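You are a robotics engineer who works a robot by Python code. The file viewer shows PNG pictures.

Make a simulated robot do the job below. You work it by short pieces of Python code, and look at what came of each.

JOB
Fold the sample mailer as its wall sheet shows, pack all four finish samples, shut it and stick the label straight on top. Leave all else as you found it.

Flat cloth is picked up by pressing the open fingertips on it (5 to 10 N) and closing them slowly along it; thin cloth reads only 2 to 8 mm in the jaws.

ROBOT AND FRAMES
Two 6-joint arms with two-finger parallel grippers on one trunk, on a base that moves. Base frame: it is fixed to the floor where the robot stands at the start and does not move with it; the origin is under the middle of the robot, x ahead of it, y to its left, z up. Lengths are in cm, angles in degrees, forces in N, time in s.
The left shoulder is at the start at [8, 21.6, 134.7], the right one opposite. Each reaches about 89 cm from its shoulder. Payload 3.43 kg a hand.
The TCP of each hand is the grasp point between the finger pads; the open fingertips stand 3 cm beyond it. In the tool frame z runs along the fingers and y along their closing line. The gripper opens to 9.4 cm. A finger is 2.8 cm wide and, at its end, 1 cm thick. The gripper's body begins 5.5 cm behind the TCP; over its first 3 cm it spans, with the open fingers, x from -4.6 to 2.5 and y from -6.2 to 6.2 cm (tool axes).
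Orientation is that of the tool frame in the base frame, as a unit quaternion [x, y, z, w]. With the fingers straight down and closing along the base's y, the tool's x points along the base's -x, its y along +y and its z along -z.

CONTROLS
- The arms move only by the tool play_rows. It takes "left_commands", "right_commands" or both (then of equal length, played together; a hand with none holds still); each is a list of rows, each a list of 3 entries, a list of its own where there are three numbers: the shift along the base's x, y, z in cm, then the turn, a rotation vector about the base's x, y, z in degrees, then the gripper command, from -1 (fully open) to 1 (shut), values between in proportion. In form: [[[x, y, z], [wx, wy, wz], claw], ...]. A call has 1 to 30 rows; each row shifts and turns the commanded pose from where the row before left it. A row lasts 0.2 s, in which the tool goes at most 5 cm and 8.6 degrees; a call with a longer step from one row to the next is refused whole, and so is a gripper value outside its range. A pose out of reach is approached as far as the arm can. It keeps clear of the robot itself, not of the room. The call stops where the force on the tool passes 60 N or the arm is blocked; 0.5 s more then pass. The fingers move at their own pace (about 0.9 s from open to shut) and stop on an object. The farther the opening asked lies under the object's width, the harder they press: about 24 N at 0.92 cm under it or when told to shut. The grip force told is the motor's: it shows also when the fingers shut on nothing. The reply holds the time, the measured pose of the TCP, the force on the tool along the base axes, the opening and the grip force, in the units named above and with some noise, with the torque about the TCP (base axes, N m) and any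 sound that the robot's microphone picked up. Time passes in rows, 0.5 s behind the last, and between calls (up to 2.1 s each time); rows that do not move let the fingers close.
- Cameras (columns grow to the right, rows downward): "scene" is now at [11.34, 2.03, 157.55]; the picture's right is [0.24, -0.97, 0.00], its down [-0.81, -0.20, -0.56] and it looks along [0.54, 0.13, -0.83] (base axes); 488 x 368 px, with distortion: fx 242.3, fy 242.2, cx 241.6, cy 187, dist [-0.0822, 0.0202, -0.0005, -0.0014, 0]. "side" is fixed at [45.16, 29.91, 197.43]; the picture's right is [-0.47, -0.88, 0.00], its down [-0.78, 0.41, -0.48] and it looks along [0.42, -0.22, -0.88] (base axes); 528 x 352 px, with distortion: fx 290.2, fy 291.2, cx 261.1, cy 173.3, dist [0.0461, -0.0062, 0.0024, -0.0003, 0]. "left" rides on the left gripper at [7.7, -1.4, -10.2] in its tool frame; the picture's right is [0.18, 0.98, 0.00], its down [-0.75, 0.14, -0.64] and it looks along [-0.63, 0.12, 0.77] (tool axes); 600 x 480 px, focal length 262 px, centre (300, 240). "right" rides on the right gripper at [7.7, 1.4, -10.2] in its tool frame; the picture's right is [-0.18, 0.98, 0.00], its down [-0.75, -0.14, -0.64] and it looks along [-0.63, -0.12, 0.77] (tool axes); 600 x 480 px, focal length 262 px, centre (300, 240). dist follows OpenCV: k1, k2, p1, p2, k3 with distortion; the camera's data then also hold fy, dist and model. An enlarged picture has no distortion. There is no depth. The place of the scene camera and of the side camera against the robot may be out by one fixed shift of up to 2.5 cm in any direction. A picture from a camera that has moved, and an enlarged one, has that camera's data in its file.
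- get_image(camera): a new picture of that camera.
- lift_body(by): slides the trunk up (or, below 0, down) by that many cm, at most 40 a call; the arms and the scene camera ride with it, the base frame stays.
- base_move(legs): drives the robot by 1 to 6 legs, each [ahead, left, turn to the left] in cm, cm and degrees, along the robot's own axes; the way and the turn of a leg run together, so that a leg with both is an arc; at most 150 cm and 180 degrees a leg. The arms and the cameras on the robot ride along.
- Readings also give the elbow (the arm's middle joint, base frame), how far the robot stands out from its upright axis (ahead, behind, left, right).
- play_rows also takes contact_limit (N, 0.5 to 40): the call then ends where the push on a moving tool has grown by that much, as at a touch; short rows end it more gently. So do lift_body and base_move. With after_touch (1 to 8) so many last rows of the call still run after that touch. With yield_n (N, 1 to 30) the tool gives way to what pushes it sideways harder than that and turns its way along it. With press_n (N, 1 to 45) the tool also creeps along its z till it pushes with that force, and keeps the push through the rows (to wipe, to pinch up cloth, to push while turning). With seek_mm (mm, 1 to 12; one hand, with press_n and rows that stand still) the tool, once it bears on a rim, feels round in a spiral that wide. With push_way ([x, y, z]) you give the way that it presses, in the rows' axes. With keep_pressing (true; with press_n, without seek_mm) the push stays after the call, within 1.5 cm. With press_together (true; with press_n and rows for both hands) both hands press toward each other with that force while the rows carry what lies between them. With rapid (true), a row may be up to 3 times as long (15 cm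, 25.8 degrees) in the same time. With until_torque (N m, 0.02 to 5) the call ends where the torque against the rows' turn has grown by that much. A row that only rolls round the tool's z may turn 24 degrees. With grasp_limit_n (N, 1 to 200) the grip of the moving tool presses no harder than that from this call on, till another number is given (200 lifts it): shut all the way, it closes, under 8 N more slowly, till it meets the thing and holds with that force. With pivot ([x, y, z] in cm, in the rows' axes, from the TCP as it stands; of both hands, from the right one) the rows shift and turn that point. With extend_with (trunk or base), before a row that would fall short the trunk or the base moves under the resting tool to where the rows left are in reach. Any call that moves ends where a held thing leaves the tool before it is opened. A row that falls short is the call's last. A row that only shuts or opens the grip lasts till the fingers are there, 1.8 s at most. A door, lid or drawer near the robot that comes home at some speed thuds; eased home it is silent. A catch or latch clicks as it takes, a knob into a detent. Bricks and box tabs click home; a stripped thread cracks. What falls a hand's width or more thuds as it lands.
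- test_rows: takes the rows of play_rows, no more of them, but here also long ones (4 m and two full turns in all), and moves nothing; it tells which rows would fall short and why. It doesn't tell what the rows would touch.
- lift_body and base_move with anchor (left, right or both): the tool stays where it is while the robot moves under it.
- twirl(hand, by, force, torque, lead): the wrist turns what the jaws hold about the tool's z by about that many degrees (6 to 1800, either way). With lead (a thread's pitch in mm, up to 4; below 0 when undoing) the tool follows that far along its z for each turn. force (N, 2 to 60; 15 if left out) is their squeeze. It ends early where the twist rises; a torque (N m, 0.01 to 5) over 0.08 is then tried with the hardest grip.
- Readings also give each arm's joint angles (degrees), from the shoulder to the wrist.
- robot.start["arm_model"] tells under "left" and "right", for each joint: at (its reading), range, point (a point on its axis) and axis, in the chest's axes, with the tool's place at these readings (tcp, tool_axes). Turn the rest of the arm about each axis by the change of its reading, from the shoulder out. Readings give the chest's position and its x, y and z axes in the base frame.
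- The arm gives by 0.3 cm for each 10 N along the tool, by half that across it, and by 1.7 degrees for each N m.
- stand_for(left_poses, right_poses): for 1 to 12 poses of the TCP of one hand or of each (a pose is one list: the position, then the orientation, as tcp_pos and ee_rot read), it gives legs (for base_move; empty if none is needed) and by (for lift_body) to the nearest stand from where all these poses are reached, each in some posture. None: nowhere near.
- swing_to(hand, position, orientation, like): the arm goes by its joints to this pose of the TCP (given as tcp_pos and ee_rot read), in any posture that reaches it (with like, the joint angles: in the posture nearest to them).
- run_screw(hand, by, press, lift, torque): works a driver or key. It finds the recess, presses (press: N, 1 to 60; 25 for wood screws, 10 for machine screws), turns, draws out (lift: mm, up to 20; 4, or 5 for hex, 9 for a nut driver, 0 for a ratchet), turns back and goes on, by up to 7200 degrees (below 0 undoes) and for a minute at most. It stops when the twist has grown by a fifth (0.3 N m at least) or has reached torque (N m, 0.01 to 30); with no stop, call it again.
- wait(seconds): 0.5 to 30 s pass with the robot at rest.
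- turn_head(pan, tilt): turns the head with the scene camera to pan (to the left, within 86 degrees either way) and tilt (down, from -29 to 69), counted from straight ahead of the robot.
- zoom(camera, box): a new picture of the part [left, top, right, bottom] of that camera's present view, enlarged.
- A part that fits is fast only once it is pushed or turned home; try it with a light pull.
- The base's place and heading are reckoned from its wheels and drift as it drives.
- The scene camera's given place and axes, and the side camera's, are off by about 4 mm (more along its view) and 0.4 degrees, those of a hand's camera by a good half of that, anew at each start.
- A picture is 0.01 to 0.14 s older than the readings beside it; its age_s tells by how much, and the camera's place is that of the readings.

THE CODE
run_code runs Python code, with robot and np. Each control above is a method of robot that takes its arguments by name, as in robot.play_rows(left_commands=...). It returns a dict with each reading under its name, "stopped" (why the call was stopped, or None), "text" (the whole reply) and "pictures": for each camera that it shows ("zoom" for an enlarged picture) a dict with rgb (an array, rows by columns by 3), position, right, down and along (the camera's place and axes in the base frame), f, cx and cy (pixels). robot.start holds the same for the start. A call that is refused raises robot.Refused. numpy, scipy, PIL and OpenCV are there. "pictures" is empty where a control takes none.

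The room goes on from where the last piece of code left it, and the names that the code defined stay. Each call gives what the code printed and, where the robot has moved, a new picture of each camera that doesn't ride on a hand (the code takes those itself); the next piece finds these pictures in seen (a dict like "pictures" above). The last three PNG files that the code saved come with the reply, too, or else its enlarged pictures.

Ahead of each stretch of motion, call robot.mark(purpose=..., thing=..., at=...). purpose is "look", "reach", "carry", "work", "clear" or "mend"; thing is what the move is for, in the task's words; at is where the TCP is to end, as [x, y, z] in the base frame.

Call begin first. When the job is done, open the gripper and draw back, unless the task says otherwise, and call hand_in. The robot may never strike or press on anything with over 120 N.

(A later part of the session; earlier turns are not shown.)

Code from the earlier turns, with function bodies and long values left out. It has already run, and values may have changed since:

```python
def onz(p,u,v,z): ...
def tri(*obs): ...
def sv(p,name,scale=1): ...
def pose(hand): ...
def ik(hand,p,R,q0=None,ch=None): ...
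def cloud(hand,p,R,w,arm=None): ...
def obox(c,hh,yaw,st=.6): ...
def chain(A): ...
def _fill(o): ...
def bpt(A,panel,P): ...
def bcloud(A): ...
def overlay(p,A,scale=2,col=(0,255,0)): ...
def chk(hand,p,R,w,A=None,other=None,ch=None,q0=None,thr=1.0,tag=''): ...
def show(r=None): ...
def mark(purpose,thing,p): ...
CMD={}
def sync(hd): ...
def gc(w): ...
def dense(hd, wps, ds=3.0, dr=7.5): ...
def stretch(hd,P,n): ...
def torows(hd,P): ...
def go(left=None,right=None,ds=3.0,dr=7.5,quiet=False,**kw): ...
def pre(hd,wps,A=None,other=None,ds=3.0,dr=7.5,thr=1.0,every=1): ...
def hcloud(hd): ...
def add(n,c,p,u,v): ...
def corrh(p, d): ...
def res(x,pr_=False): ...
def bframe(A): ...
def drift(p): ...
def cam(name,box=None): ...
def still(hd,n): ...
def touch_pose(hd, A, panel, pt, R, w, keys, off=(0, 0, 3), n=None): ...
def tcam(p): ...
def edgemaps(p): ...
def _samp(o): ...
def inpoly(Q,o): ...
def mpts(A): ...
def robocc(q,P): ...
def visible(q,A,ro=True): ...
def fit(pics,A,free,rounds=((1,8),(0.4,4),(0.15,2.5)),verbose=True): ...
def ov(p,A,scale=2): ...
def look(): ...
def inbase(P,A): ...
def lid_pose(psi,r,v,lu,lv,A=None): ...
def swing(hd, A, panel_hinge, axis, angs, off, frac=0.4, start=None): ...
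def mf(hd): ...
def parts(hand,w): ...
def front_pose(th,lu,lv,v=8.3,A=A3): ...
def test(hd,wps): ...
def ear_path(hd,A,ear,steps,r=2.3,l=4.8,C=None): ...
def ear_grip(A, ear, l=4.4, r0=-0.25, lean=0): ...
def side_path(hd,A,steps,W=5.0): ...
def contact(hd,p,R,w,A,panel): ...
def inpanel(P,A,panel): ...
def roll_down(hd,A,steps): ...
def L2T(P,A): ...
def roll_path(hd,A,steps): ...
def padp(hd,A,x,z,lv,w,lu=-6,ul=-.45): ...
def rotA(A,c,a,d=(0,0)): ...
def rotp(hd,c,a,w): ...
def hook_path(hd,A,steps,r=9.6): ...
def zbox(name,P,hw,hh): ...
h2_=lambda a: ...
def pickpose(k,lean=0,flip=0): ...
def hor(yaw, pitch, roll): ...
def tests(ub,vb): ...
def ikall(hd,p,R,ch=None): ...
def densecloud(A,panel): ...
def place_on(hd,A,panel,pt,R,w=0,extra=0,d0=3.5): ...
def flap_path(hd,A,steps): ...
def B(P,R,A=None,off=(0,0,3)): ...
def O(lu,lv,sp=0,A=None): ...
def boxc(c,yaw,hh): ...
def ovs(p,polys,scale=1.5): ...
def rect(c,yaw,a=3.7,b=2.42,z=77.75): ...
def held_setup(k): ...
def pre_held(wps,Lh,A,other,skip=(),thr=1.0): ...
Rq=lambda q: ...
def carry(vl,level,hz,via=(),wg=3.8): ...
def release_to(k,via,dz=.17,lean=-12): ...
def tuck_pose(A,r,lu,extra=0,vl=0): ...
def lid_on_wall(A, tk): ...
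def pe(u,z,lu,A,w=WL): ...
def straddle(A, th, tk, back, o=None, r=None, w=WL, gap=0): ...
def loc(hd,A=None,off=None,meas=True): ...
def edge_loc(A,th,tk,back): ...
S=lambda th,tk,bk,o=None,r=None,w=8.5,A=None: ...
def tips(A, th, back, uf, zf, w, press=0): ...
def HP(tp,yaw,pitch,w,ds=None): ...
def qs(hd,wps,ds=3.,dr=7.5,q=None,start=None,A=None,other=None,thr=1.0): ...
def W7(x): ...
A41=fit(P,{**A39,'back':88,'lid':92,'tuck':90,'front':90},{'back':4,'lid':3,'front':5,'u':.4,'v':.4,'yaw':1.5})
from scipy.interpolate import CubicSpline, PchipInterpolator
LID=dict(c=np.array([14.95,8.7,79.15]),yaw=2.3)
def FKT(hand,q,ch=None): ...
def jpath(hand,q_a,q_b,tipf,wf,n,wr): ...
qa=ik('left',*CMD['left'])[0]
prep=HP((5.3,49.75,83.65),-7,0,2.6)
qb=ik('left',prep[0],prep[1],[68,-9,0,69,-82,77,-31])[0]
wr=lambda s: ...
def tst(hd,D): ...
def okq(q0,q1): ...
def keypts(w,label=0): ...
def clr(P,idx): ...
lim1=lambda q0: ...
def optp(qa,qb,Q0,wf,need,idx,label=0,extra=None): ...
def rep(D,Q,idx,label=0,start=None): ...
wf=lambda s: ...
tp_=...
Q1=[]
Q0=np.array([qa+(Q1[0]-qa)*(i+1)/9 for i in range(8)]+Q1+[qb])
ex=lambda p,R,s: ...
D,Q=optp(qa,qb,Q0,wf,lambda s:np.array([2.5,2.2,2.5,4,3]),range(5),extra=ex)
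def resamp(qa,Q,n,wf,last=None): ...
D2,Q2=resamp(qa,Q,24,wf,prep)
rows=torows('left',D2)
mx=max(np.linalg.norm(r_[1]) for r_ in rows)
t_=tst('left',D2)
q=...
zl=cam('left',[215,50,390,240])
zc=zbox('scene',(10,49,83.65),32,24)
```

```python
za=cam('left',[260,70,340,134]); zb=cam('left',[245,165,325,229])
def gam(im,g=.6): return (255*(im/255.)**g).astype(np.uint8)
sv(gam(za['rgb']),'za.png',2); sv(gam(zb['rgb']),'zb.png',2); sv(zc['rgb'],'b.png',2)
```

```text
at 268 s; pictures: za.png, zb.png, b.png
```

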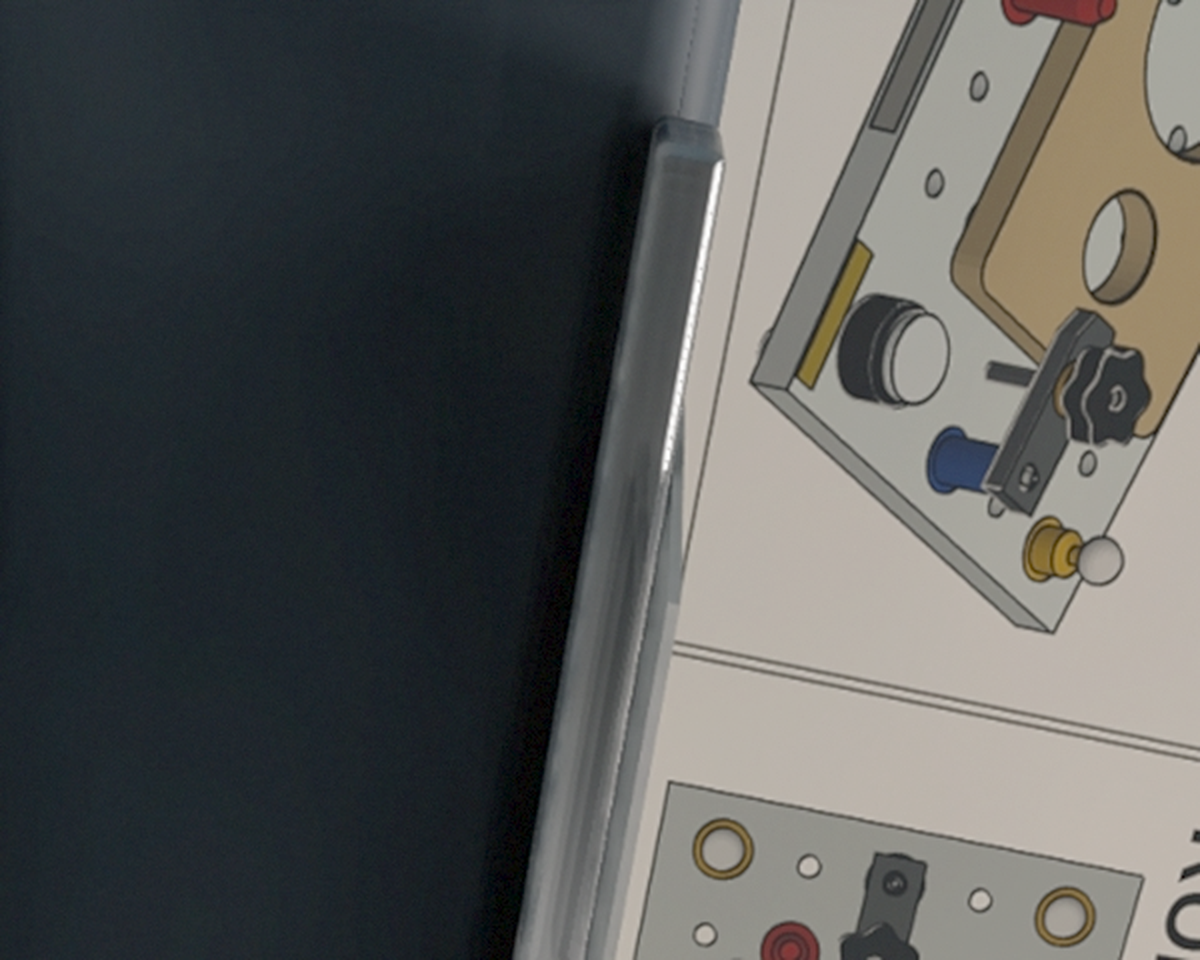

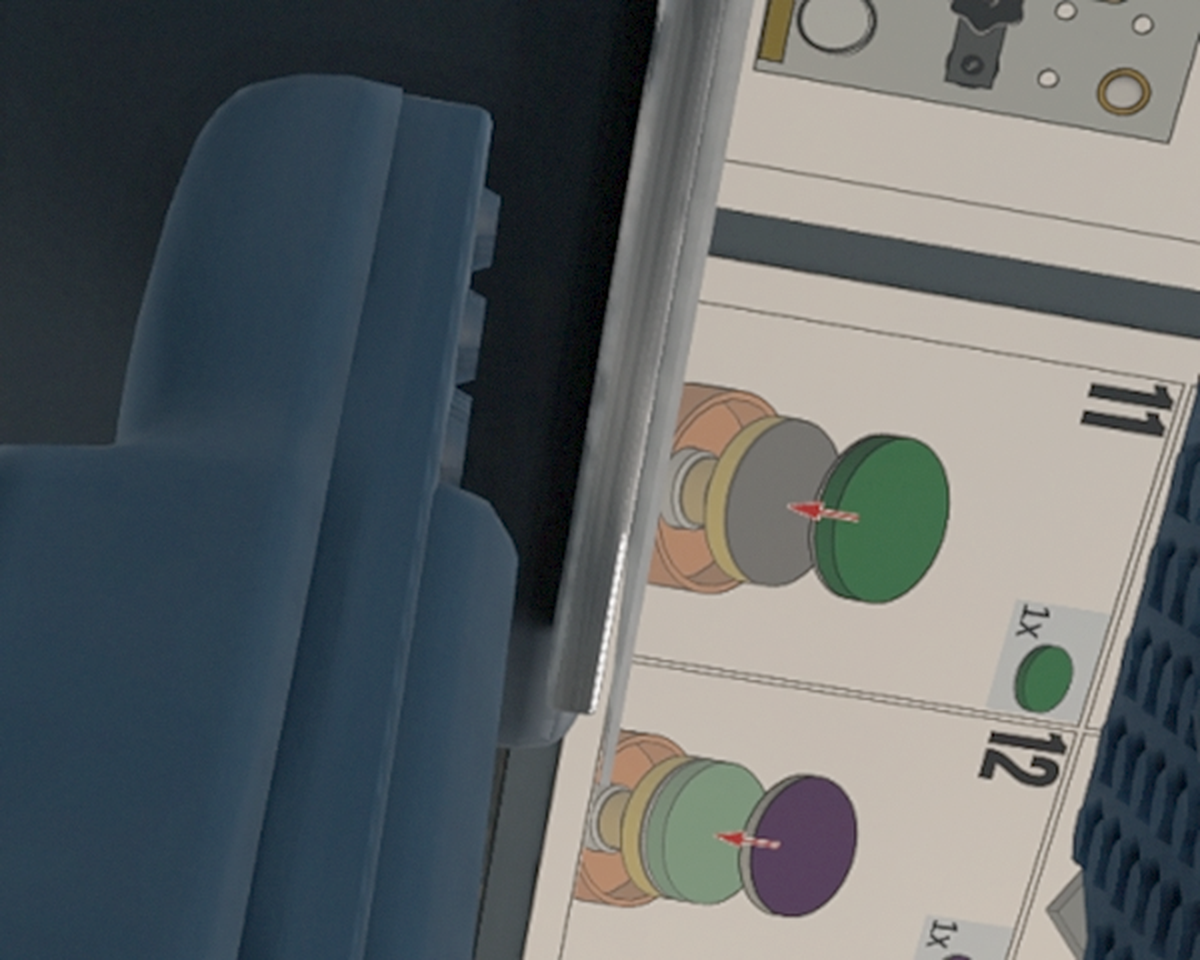

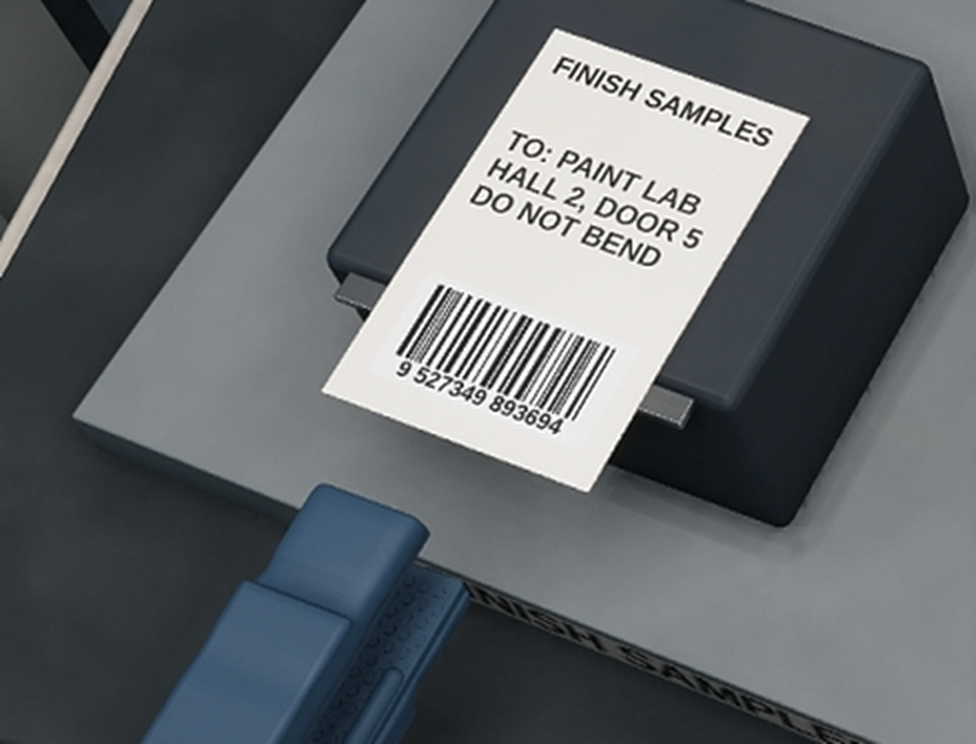

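```python
h2=lambda x,y:((x+.5)/2-.5,(y+.5)/2-.5)
NL=tri((tcam(za),*h2(678,603)),(tcam(zc),*h2(321,392))); NR=tri((tcam(zb),*h2(609,783)),(tcam(zc),*h2(588,492)))
PLf=tri((tcam(za),*h2(720,160)),(tcam(zc),*h2(335,295))); PRt=tri((tcam(zb),*h2(595,710)),(tcam(zc),*h2(684,423)))
print(NL,NR,PLf,PRt,sep='\n')
zz=(NL[0][2]+NR[0][2])/2
C4=np.array([onz(tcam(zc),*h2(*xy),zz) for xy in ((321,392),(588,492),(810,117),(554,28))]); print(C4)
e1=(C4[3]-C4[0]+C4[2]-C4[1])/2; e2=(C4[0]-C4[1]+C4[3]-C4[2])/2
print(np.linalg.norm(e1),np.linalg.norm(e2),np.degrees(np.arctan2(e1[1],e1[0])),np.degrees(np.arctan2(e2[1],e2[0]))-90)
d=NL[0]-NR[0]; print('near edge yaw',np.degrees(np.arctan2(d[1],d[0]))-90, 'plate', np.degrees(np.arctan2(*(PLf[0]-PRt[0])[[1,0]]))-90)
p,R=pose('left'); print('tool coords',[(x[0]-p)@R for x in (NL,NR,PLf,PRt)])
# fingertip check in scene cam
tipU=np.array([p+R@np.array([x,2.69/2+y,3]) for x,y in((1.4,0),(-1.4,0),(-1.4,.9),(1.4,.9))]); tipD=np.array([p+R@np.array([x,-2.69/2-y,3]) for x,y in((1.4,0),(-1.4,0),(-1.4,.9),(1.4,.9))])
sv(ovs(zc,[tipU,tipD],2),'b.png'); sv(ovs(zl,[tipU,tipD],1.5),'l.png')
```

```text
(array([ 8.66, 53.37, 83.4 ]), [0.05, 0.05])
(array([ 7.61, 45.87, 83.4 ]), [0.07, 0.07])
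(array([11.27, 54.18, 83.38]), [0.05, 0.05])
(array([ 9.92, 44.3 , 83.37]), [0.05, 0.05])
[[ 8.68 53.42 83.4 ]
 [ 7.66 45.93 83.4 ]
 [19.   44.39 83.4 ]
 [20.04 51.95 83.4 ]]
11.445648297215907 7.60105458174001 -7.551271395012148 -7.780738088725698
near edge yaw -7.9520230161844125 plate -7.771272503010593
tool coords [array([ 3.94, -0.16,  5.91]), array([-3.64, -0.17,  5.82]), array([ 5.07, -0.18,  8.39]), array([-4.91, -0.19,  8.31])]
at 268 s; pictures: b.png, l.png
```

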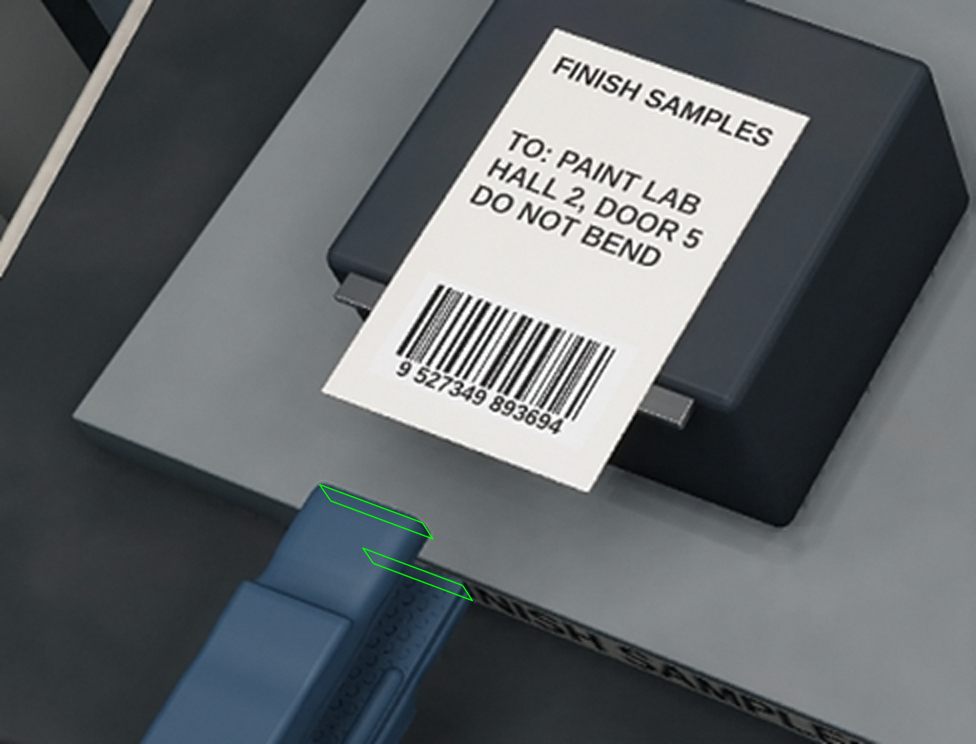

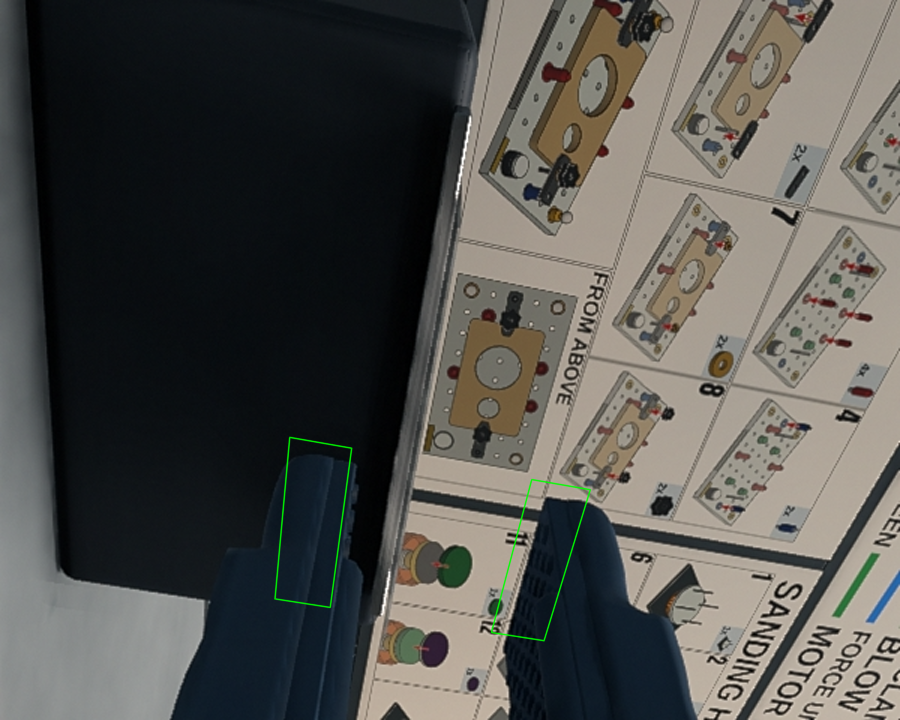

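```python
LY=-7.7; dl=np.array([np.cos(np.radians(LY)),np.sin(np.radians(LY)),0]); NE=np.array([8.15,49.63,83.46])
g0=HP(NE+dl*1.7,LY,0,1.4); g1=HP(NE+dl*1.7,LY,0,0)
print(g0[0],gc(0),gc(1.4),tst('left',dense('left',[g0],1.6)))
mark('reach','label',g0[0])
r=go(left=[g0+(1.6,),g1])
print(r['text'][-600:])
zl=cam('left',[215,50,390,240]); zc=zbox('scene',(12,49,83.65),32,24)
sv(zl['rgb'],'l.png',1.5); sv(zc['rgb'],'b.png',2)
```

```text
[ 6.86 49.8  83.46] 1.0 0.7021276595744681 every row is in reach
left tcp [ 6.91 49.89 83.64] tip [ 9.89 49.48 83.64] lean [-90.  90.] F [1.11 0.76 0.4 ] T [ 0.01 -0.01  0.03] w 0.04 g 24.4 q [59.4, -4.5, 0.0, 61.8, -77.2, 71.0, -34.8]
right tcp [13.85 -4.05 89.63] tip [13.79 -2.94 86.84] lean [  1.3 -21.6] F [0.77 1.05 0.8 ] T [-0.01  0.03 -0.03] w 5.12 g 0.1 q [-1.2, 8.6, 0.0, 94.9, 22.3, -103.3, -86.8]
chest [-34.44   9.06 140.27] t 269.3
>> left joints allow a turn about the tool's z of: [130.0, -200.0]
left meas-cmd [0.05 0.08 0.18] [-0.11  0.02 -0.09]
.63]
right_ee_rot: [0.787, -0.587, -0.151, -0.112]
right_force: [0.5, 1.2, 0.8]
right_wrist_torque: [-0.02, 0.03, -0.03]
right_width: 5.12
right_grip_force: 0.1
right_joint angles: [-1.2, 8.6, 0.0, 94.9, 22.3, -103.3, -86.8]
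right_elbow: [41.11, -3.7, 104.82]
left joints allow a turn about the tool's z of: [130.0, -200.0]
trunk travel left (down, up): [-73.4, 10.6]
robot x, y, heading: [19.5, 12.94, 13.3]
stands out: [53.5, 37.3, 52.6, 36.4]
chest position: [19.62, 13.09, 140.27]
chest axes: [[0.9724, 0.2335, 0.0], [-0.2335, 0.9724, 0.0002], [0.0001, -0.0002, 1.0]]
head pan, tilt: [13.7, 56.2]
at 269 s; pictures: scene, side, l.png, b.png
```

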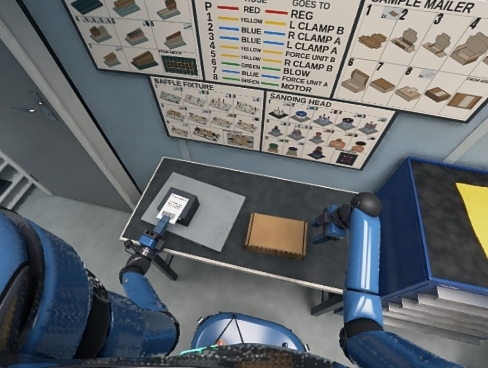

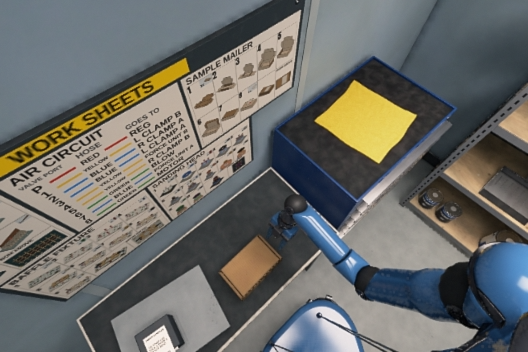

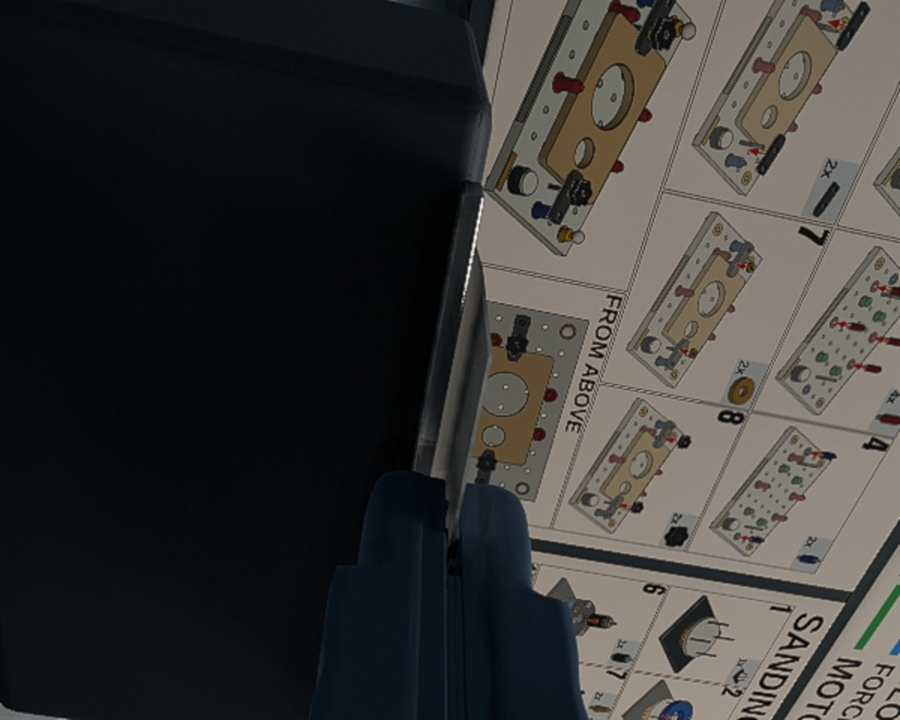

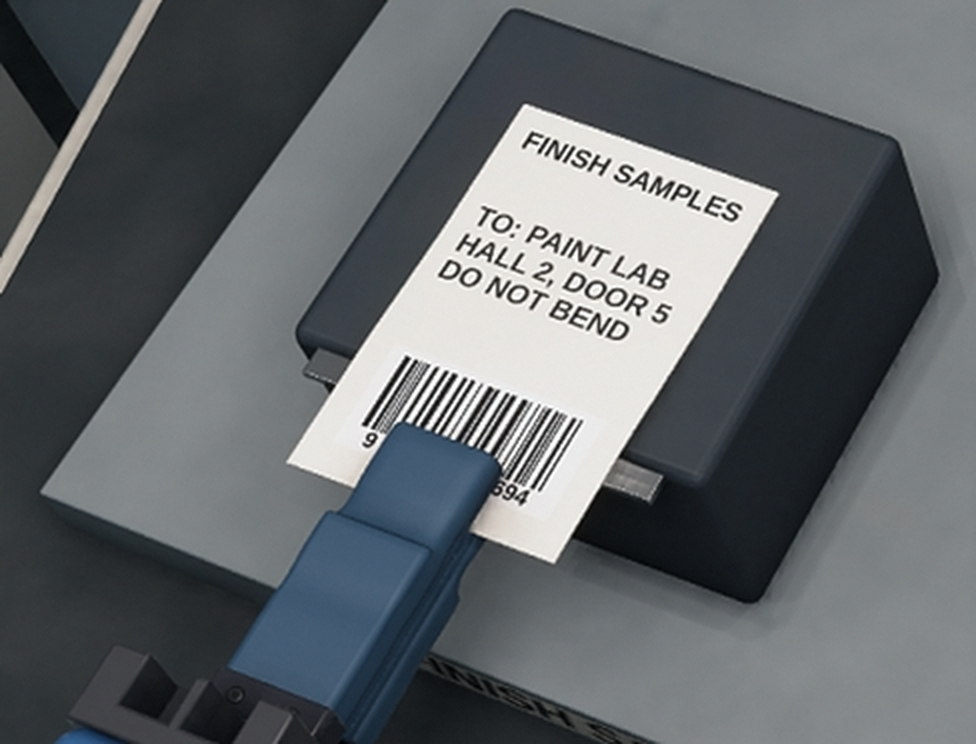

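```python
g2=HP(NE+dl*1.0+[0,0,2.6],LY,0,0)
print(tst('left',dense('left',[g2],.7)))
mark('carry','label',g2[0])
r=go(left=[g2],ds=.7,contact_limit=8)
print(r['stopped'])
zl=cam('left',[200,30,420,230]); zc=zbox('scene',(12,49,85),32,24)
sv(zl['rgb'],'l.png',1.5); sv(zc['rgb'],'b.png',2)
```

```text
every row is in reach
left tcp [ 6.14 49.82 86.29] tip [ 9.12 49.4  86.29] lean [-90.   89.9] F [ 0.48  0.71 -0.5 ] T [-0.03  0.01  0.02] w 0.05 g 24.3 q [60.8, -8.1, 0.0, 71.4, -80.1, 71.1, -28.3]
right tcp [13.85 -4.04 89.63] tip [13.78 -2.93 86.84] lean [  1.3 -21.6] F [ 0.61 -0.46  0.7 ] T [-0.   -0.01  0.  ] w 5.12 g 0.1 q [-1.2, 8.6, 0.0, 94.9, 22.3, -103.3, -86.8]
chest [-34.45   9.08 140.27] t 270.7
>> left joints allow a turn about the tool's z of: [140.0, -200.0]
left meas-cmd [-0.02 -0.08  0.23] [-0.23  0.04 -0.21]
None
at 271 s; pictures: scene, side, l.png, b.png
```

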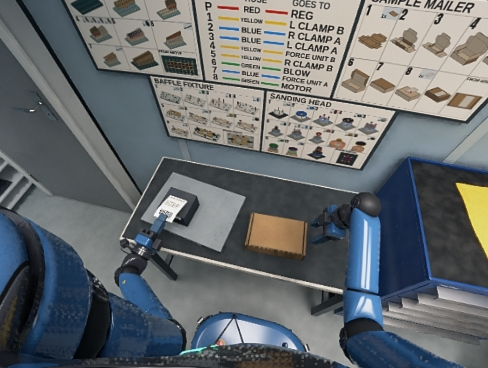

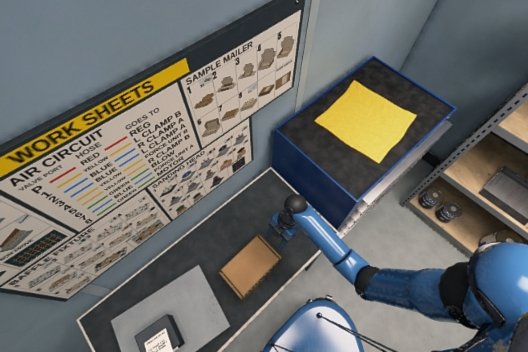

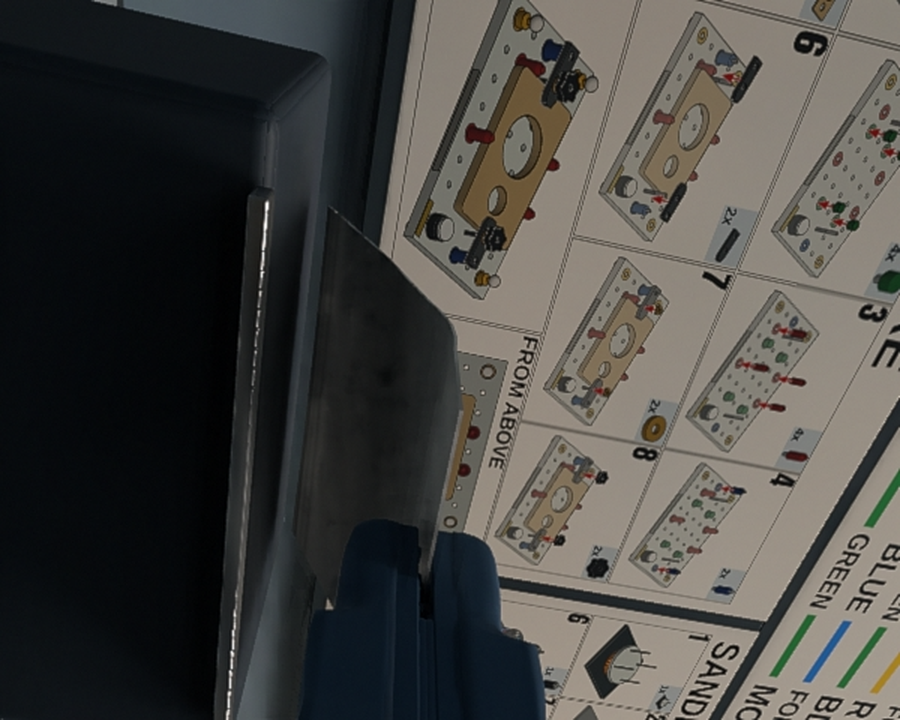

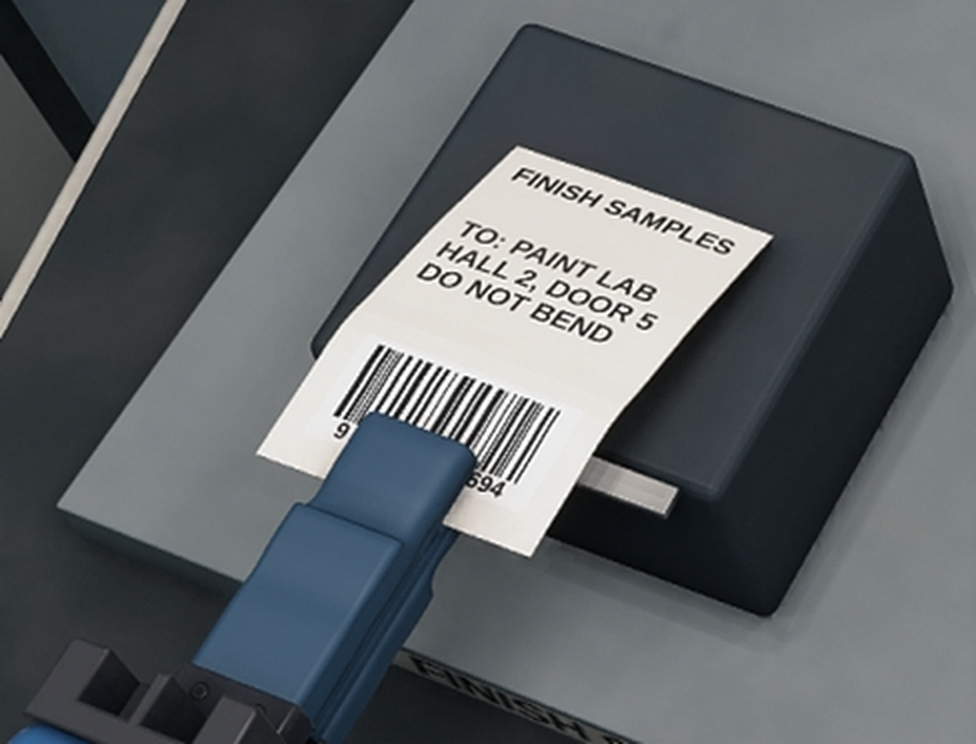

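```python
h15=lambda x,y:((x+.5)/1.5-.5,(y+.5)/1.5-.5)
p,R=pose('left')
V=[]
for a,b in (((461,410),(257,454)),((452,322),(342,324)),((388,257),(430,234)),((331,207),(517,147))):
    X,e=tri((tcam(zl),*h15(*a)),(tcam(zc),*h2(*b))); V.append(X); print(X,e,'tool',(X-p)@R)
V=np.array(V); d=np.diff(V,axis=0); print(np.linalg.norm(d,axis=1),np.degrees(np.arcsin(d[:,2]/np.linalg.norm(d,axis=1))),np.degrees(np.arctan2(d[:,1],d[:,0])))
VR=np.array([onz(tcam(zc),*h2(*xy),z) for xy,z in zip(((530,556),(610,425),(692,332),(774,236)),V[:,2])]); print(VR,(VR-p)@R, np.degrees(np.arctan2((V-VR)[:,1],(V-VR)[:,0]))-90)
```

```text
[ 7.91 53.35 86.28] [0.06, 0.06] tool [3.74 0.01 1.26]
[11.71 52.85 86.26] [0.07, 0.07] tool [ 3.77 -0.01  5.09]
[15.16 52.36 85.14] [0.06, 0.06] tool [ 3.76 -1.13  8.58]
[18.78 51.83 83.83] [0.09, 0.09] tool [ 3.75 -2.45 12.24]
[3.83 3.67 3.89] [ -0.26 -17.87 -19.73] [-7.45 -8.14 -8.2 ]
[[ 6.94 45.96 86.28]
 [10.64 45.44 86.26]
 [14.05 44.91 85.14]
 [17.82 44.41 83.83]] [[-3.71 -0.02  1.31]
 [-3.71 -0.04  5.05]
 [-3.77 -1.16  8.5 ]
 [-3.74 -2.48 12.31]] [-7.52 -8.19 -8.48 -7.36]
at 271 s; pictures: none, as the robot has not moved
```

```python
def keypts(w,label=0):
    K=[[x,g*y,z] for x in(-1.4,1.4) for g in(1,-1) for y,z in((w/2+.9,3),(0,3),(w/2+1.4,0),(w/2+1.4,-3))]+[[x,g*5,z] for x in(-2.6,2.6) for g in(1,-1) for z in(-5.5,-12)]+[[x,y,z] for x in(6.7,10.5) for y in(-3.4,.3) for z in(-9.4,-13)]
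    if label: K+=[[x,y,z] for x in(-3.8,0,3.8) for y,z in((0,1.3),(0,5.1),(-1.15,8.6),(-2.45,12.3))]
    return np.array(K,float)
dbx=np.array([np.cos(np.radians(2.3)),np.sin(np.radians(2.3)),0]); FE=LID['c']+dbx*5.73; FE[2]=79.22
hov=HP(FE-dbx*9.2+[0,0,4.6],2.3,2,0); print(FE,hov[0])
qa=ik('left',*CMD['left'])[0]; qb=ik('left',hov[0],hov[1],[-57,-3,0,62,80,61,-148])[0]; print(qa,qb)
tfc=CubicSpline([0,.15,.35,.55,.8,1],[CMD['left'][0]+3*CMD['left'][1][:,2],(12,45.5,87.6),(17,37,87.6),(18.5,28,86.2),(15.5,16,84.8),hov[0]+3*hov[1][:,2]])
n=22; D=[]; Q=[]; q=qa
for i in range(1,n+1):
    s=i/n; x=HP(tfc(s),LY+(2.3-LY)*s,2*s*s-3*np.sin(np.pi*s),0); q=ik('left',x[0],x[1],q)[0].copy(); D.append(x); Q.append(q)
rep(D,np.array(Q),[0,2,3,4],label=1); print([round(q[1]-lim1(q[0]),1) for q in Q]); print(tst('left',D))
```

```text
[20.68  8.93 79.22] [ 8.49  8.44 83.92]
[ 60.83  -7.89   0.    70.64 -79.8   70.98 -28.95] [ -57.85   -3.17    0.     62.77   75.68   63.47 -146.73]
[ 59  -9  73 -78  69 -29] tip [ 9.7 48.6 86.7] yaw -7 pitch -0 roll -0 step 1.2 0.6 [ 0.8  5.7 24.1  7.9]
[ 55 -11  75 -76  65 -29] tip [10.6 47.5 87.2] yaw -7 pitch -1 roll -0 step 1.6 0.6 [ 1.3  6.1 23.1  8.3]
[ 51 -12  76 -73  61 -30] tip [11.7 46.  87.5] yaw -6 pitch -1 roll -0 step 1.9 0.6 [ 1.7  6.4 21.8  8.6]
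[ 45 -13  77 -69  56 -32] tip [12.8 44.3 87.7] yaw -6 pitch -2 roll -0 step 2.1 0.6 [ 2.   6.6 20.4  8.8]
[ 39 -13  78 -64  51 -36] tip [14.1 42.4 87.8] yaw -5 pitch -2 roll -0 step 2.3 0.5 [ 2.8  6.6 18.8  8.7]
[ 33 -14  78 -58  46 -40] tip [15.3 40.5 87.8] yaw -5 pitch -2 roll -0 step 2.3 0.5 [ 2.9  6.4 17.2  8.6]
[ 26 -14  77 -51  41 -46] tip [16.4 38.4 87.7] yaw -5 pitch -2 roll -0 step 2.3 0.5 [ 2.4  6.2 15.7  8.4]
[ 20 -14  77 -42  38 -53] tip [17.2 36.4 87.5] yaw -4 pitch -2 roll -0 step 2.3 0.5 [ 3.8  6.  14.2  8.2]
[ 14 -14  76 -32  35 -62] tip [17.9 34.4 87.3] yaw -4 pitch -3 roll -0 step 2.2 0.5 [ 4.   5.7 12.5  7.9]
[  8 -13  75 -21  33 -71] tip [18.3 32.4 86.9] yaw -3 pitch -3 roll -0 step 2.1 0.5 [ 3.5  5.4 10.7  7.6]
[  2 -13  74  -9  32 -82] tip [18.5 30.3 86.6] yaw -3 pitch -2 roll -0 step 2.1 0.5 [3.8 5.  8.6 7.2]
[ -4 -13  73   3  32 -93] tip [18.5 28.2 86.2] yaw -2 pitch -2 roll -0 step 2.1 0.5 [5.3 4.7 6.4 6.9]
[ -10  -12   72   16   33 -104] tip [18.3 26.  85.9] yaw -2 pitch -2 roll -0 step 2.2 0.5 [7.3 4.5 4.2 6.7]
[ -17  -12   71   27   35 -113] tip [17.9 23.8 85.6] yaw -1 pitch -2 roll -0 step 2.3 0.5 [9.6 4.2 2.  6.4]
[ -23  -11   71   37   38 -122] tip [17.4 21.6 85.4] yaw -1 pitch -2 roll -0 step 2.3 0.6 [12.   4.1  1.   6.3]
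[ -29  -10   70   46   42 -128] tip [16.8 19.4 85.1] yaw -0 pitch -1 roll -0 step 2.3 0.6 [14.4  4.4  0.8  6.1]
[ -35   -9   69   54   46 -134] tip [16.  17.2 84.9] yaw 0 pitch -1 roll -0 step 2.3 0.6 [16.8  5.5  0.6  6. ]
[ -41   -8   68   60   50 -138] tip [15.2 15.2 84.7] yaw 0 pitch -0 roll -0 step 2.3 0.7 [19.2  5.4  0.7  5.9]
[ -46   -7   67   65   54 -141] tip [14.3 13.3 84.5] yaw 1 pitch 0 roll -0 step 2.2 0.7 [21.4  5.3  1.6  5.8]
[ -50   -6   65   69   57 -144] tip [13.3 11.5 84.3] yaw 1 pitch 1 roll -0 step 2.0 0.7 [23.6  5.7  2.7  5.7]
[ -54   -4   64   73   61 -145] tip [12.4  9.9 84.1] yaw 2 pitch 1 roll -0 step 1.9 0.7 [25.5  6.6  2.2  5.6]
[ -58   -3   63   76   63 -147] tip [11.5  8.6 83.8] yaw 2 pitch 2 roll -0 step 1.7 0.8 [27.2  7.8  1.8  5.4]
[np.float64(1.4), np.float64(0.1), np.float64(-1.1), np.float64(-1.3), np.float64(-0.7), np.float64(1.1), np.float64(4.9), np.float64(10.1), np.float64(18.8), np.float64(27.5), np.float64(32.1), np.float64(32.5), np.float64(32.8), np.float64(33.3), np.float64(33.9), np.float64(34.7), np.float64(35.6), np.float64(36.7), np.float64(38.0), np.float64(39.3), np.float64(40.6), np.float64(41.8)]
every row is in reach
at 271 s; pictures: scene, side
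```

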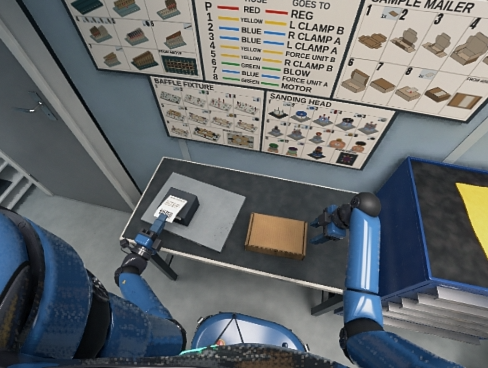

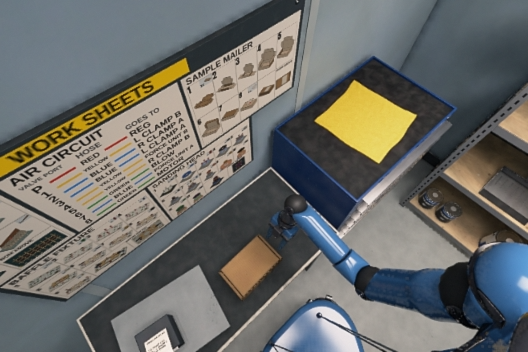

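```python
hov=HP(FE-dbx*9.3+[0,0,5.6],2.3,0,0)
tfc=CubicSpline([0,.15,.35,.55,.8,1],[CMD['left'][0]+3*CMD['left'][1][:,2],(11.6,46.8,88.3),(17,38.5,88.7),(18.5,28.5,87.9),(15,15.5,86.9),hov[0]+3*hov[1][:,2]])
pf=PchipInterpolator([0,.12,.4,.7,1],[0,-5.5,-5,-1,0])
n=20; D=[]; Q=[]; q=qa
for i in range(1,n+1):
    s=i/n; x=HP(tfc(s),LY+(2.3-LY)*s,float(pf(s)),0); q=ik('left',x[0],x[1],q)[0].copy(); D.append(x); Q.append(q)
rep(D,np.array(Q),[0,2,3,4],label=1); print([round(float(q[1]-lim1(q[0])),1) for q in Q]); t_=tst('left',D); print(t_)
cmin=min(clr(keypts(0,1)@R.T+p,[0,2,3,4]).min() for p,R,w in D); print(cmin)
if t_.startswith('every') and cmin>1.2:
    mark('carry','label',hov[0])
    r=go(left=D,ds=5,dr=8.6)
    P=look(); zs=zbox('side',(15,8.7,81),30,20); zc=zbox('scene',(15,8.7,81),32,24); zl=cam('left',[170,20,420,220])
    sv(zs['rgb'],'a.png',2); sv(zc['rgb'],'b.png',2); sv(zl['rgb'],'l.png',1.5)
```

```text
[ 59  -8  70 -76  71 -31] tip [ 9.5 49.1 87.1] yaw -7 pitch -3 roll -0 step 1.0 3.1 [ 1.6  5.7 24.7  7.9]
[ 56  -9  70 -72  69 -33] tip [10.4 48.2 87.8] yaw -7 pitch -5 roll -0 step 1.4 2.2 [ 2.7  6.1 24.2  8.3]
[ 52 -10  73 -69  65 -34] tip [11.6 46.8 88.3] yaw -6 pitch -5 roll -0 step 1.9 0.6 [ 3.2  6.6 23.1  8.6]
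[ 46 -11  74 -65  60 -36] tip [13.  45.1 88.6] yaw -6 pitch -5 roll -0 step 2.3 0.5 [ 3.4  6.7 21.6  8.6]
[ 40 -12  75 -60  54 -39] tip [14.4 43.1 88.8] yaw -5 pitch -5 roll -0 step 2.5 0.5 [ 3.5  6.5 20.   8.7]
[ 33 -13  76 -54  48 -43] tip [15.8 40.8 88.8] yaw -5 pitch -5 roll -0 step 2.6 0.5 [ 2.1  6.5 18.3  8.7]
[ 26 -13  76 -47  43 -49] tip [17.  38.5 88.7] yaw -4 pitch -5 roll -0 step 2.6 0.5 [ 1.8  6.5 16.7  8.7]
[ 18 -13  76 -37  38 -57] tip [17.8 36.1 88.5] yaw -4 pitch -5 roll -0 step 2.6 0.5 [ 3.9  6.4 14.7  8.6]
[ 11 -13  76 -26  35 -67] tip [18.4 33.6 88.3] yaw -3 pitch -5 roll -0 step 2.5 0.6 [ 3.4  6.2 12.2  8.4]
[  4 -14  77 -13  32 -78] tip [18.6 31.1 88.1] yaw -3 pitch -4 roll -0 step 2.6 0.9 [3.4 6.2 9.7 8.4]
[ -3 -14  77   2  30 -92] tip [18.5 28.5 87.9] yaw -2 pitch -3 roll -0 step 2.6 1.0 [5.1 6.2 7.2 8.4]
[ -11  -14   78   19   30 -107] tip [18.2 25.8 87.7] yaw -2 pitch -2 roll -0 step 2.7 1.0 [7.6 6.2 4.9 8.4]
[ -19  -14   78   34   32 -121] tip [17.6 23.1 87.5] yaw -1 pitch -1 roll -0 step 2.8 0.9 [10.4  6.3  3.3  8.5]
[ -27  -13   77   47   37 -131] tip [16.8 20.5 87.4] yaw -1 pitch -1 roll -0 step 2.8 0.7 [13.3  6.3  3.   8.4]
[ -34  -12   76   56   42 -138] tip [16.  17.9 87.2] yaw -0 pitch -1 roll -0 step 2.7 0.6 [16.2  7.   2.9  8.3]
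[ -40  -11   75   62   47 -143] tip [15.  15.5 86.9] yaw 0 pitch -1 roll -0 step 2.6 0.6 [18.9  7.5  2.7  8.1]
[ -46   -9   73   67   53 -145] tip [14.  13.3 86.6] yaw 1 pitch -0 roll -0 step 2.5 0.5 [21.4  7.2  2.9  7.8]
[ -51   -7   70   70   57 -147] tip [13.1 11.4 86.1] yaw 1 pitch -0 roll -0 step 2.2 0.5 [23.7  7.2  3.4  7.4]
[ -55   -6   67   73   61 -147] tip [12.2  9.8 85.5] yaw 2 pitch -0 roll -0 step 1.9 0.5 [25.7  7.6  3.9  6.8]
[ -58   -3   63   74   65 -146] tip [11.4  8.6 84.8] yaw 2 pitch 0 roll -0 step 1.6 0.5 [27.3  8.1  3.2  6.1]
[2.6, 2.0, 0.7, 0.3, 0.7, 2.6, 6.8, 13.1, 22.8, 31.4, 31.1, 30.9, 31.0, 31.6, 32.6, 34.0, 35.6, 37.5, 39.5, 41.5]
every row is in reach
1.557366483678004
left tcp [ 8.18  8.33 85.09] tip [11.18  8.44 85.08] lean [-89.9 -87.5] F [ 0.14  0.17 -0.1 ] T [0.04 0.01 0.  ] w 0.05 g 23.8 q [-58.3, -3.9, 0.0, 64.7, 74.5, 64.4, -146.9]
right tcp [13.86 -4.05 89.62] tip [13.8  -2.95 86.83] lean [  1.3 -21.6] F [-0.56  0.65 -0.1 ] T [-0.03 -0.    0.01] w 5.12 g 0.0 q [-1.2, 8.6, 0.0, 94.9, 22.3, -103.3, -86.8]
chest [-34.42   9.06 140.27] t 275.2
>> left joints allow a turn about the tool's z of: [20.0, -320.0]
left meas-cmd [-0.2  -0.11  0.27] [-0.28  0.09 -0.13]
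at 275 s; pictures: scene, side, a.png, b.png, l.png
```

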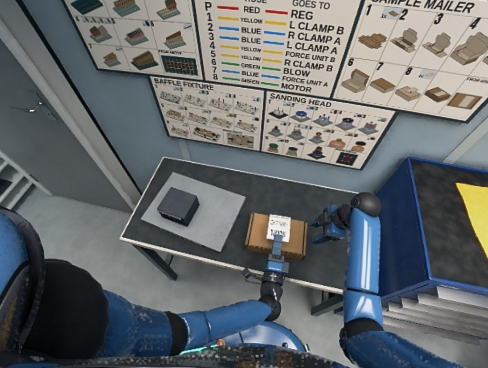

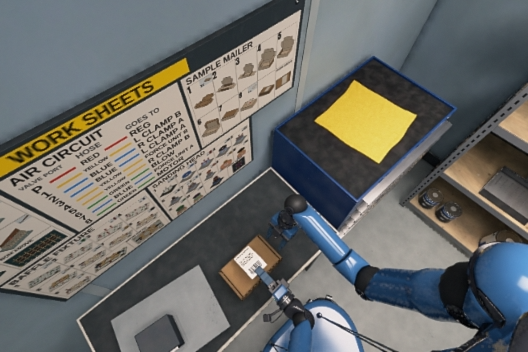

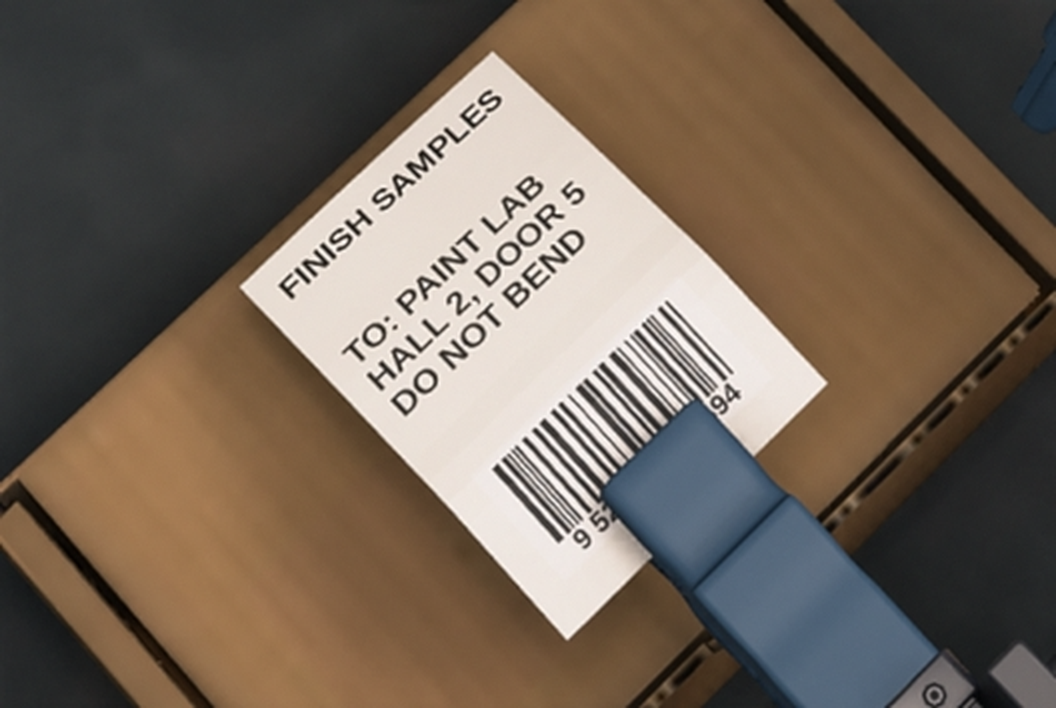

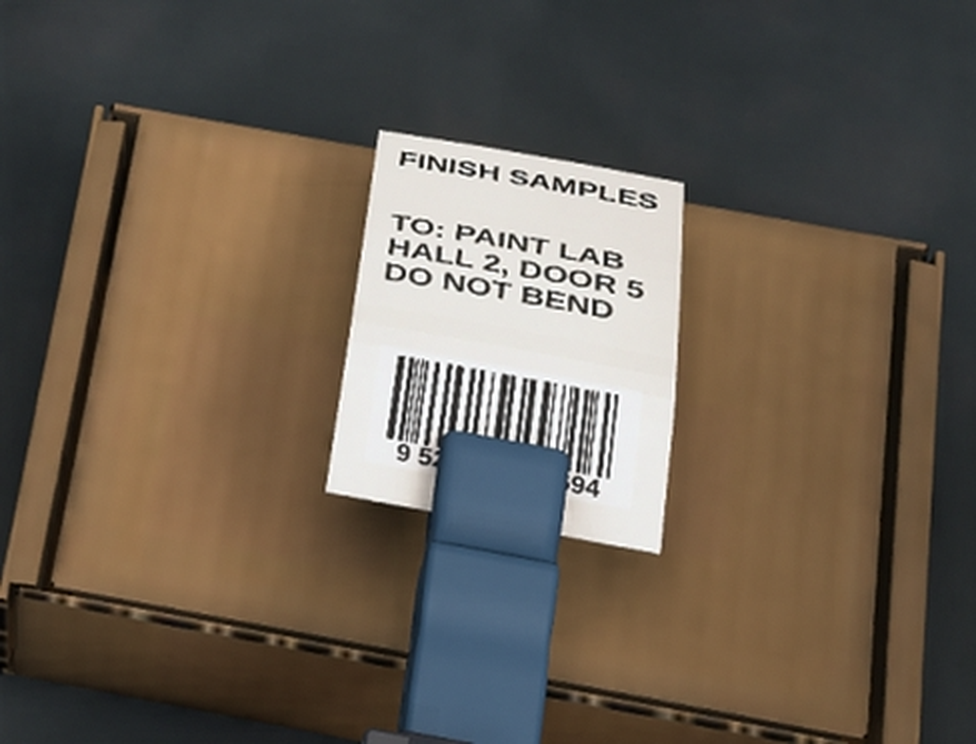

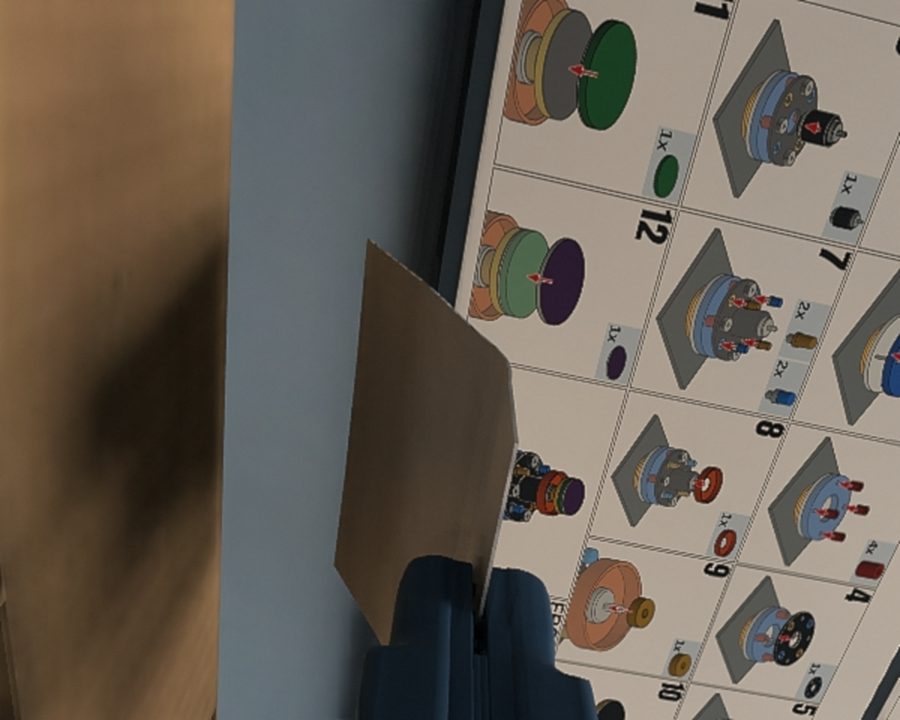

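```python
p,R=pose('left'); cs_,cc_,cl_=tcam(zs),tcam(zc),tcam(zl)
FL=tri((cs_,*h2(240,287)),(cc_,*h2(379,130)),(cl_,*h15(370,240))); FR=tri((cs_,*h2(492,51)),(cc_,*h2(686,183)),(cl_,*h15(335,565)))
N_L=tri((cs_,*h2(567,640)),(cc_,*h2(325,492)),(cl_,*h15(518,445))); N_R=tri((cs_,*h2(827,383)),(cc_,*h2(661,554)))
for x in (FL,FR,N_L,N_R): print(x,'tool',(x[0]-p)@R)
ang=lambda a,b:np.degrees(np.arctan2((a-b)[1],(a-b)[0]))
for nm,c,px in (('side',cs_,((240,287),(492,51),(567,640),(827,383))),('scene',cc_,((379,130),(686,183),(325,492),(661,554)))):
    X=[onz(c,*h2(*xy),z) for xy,z in zip(px,(FL[0][2],FL[0][2],85.08,85.08))]
    print(nm,'label far',(X[0]+X[1])/2,'near',(X[2]+X[3])/2,'yaws',ang(X[0],X[1])-90,ang(X[2],X[3])-90,ang(X[0],X[2]),ang(X[1],X[3]))
# lid corners in scene
X=[onz(cc_,*h2(*xy),z) for xy,z in zip(((140,110),(897,240),(52,584),(866,737)),(79.23,79.23,79.07,79.07))]
print('lid scene',np.array(X),np.mean(X,0),ang(X[0],X[1])-90,ang(X[2],X[3])-90,ang(X[0],X[2]),ang(X[1],X[3]))
Y=[onz(cs_,*h2(*xy),79.2) for xy in ((0,481),(518,0),(20,483),(208,707),(765,0),(1038,290))]
print('lid side back edge',Y[0],Y[1],ang(Y[0],Y[1])-90,'left',Y[2],Y[3],ang(Y[2],Y[3]),'right',Y[4],Y[5],ang(Y[4],Y[5]))
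```

```text
(array([20.33, 12.59, 82.29]), [0.12, 0.07, 0.1]) tool [ 3.81 -2.76 12.3 ]
(array([20.63,  4.96, 82.27]), [0.13, 0.09, 0.08]) tool [-3.82 -2.81 12.32]
(array([ 9.43, 12.25, 85.09]), [0.08, 0.03, 0.08]) tool [3.87 0.02 1.39]
(array([ 9.72,  4.66, 85.12]), [0.05, 0.05]) tool [-3.72  0.02  1.4 ]
side label far [20.44  8.9  82.29] near [ 9.57  8.51 85.08] yaws 2.4352970734769315 2.251051937845176 1.9737972116848346 2.048677183883527
scene label far [20.55  8.74 82.29] near [ 9.61  8.43 85.08] yaws 2.1782189119893047 2.1465776143012505 1.7067156128824952 1.5320310919811253
lid scene [[21.2  18.73 79.23]
 [21.98 -0.84 79.23]
 [ 8.15 18.2  79.07]
 [ 8.9  -1.3  79.07]] [15.06  8.7  79.15] 2.2763059933130307 2.202312124682294 2.312667690645743 2.0235468732909943
lid side back edge [21.19 19.18 79.2 ] [21.82  3.43 79.2 ] 2.260328249326733 left [20.86 18.87 79.2 ] [14.36 18.68 79.2 ] 1.6941821576662603 right [17.99 -0.91 79.2 ] [ 8.88 -1.15 79.2 ] 1.5091037329644637
at 275 s; pictures: none, as the robot has not moved
```

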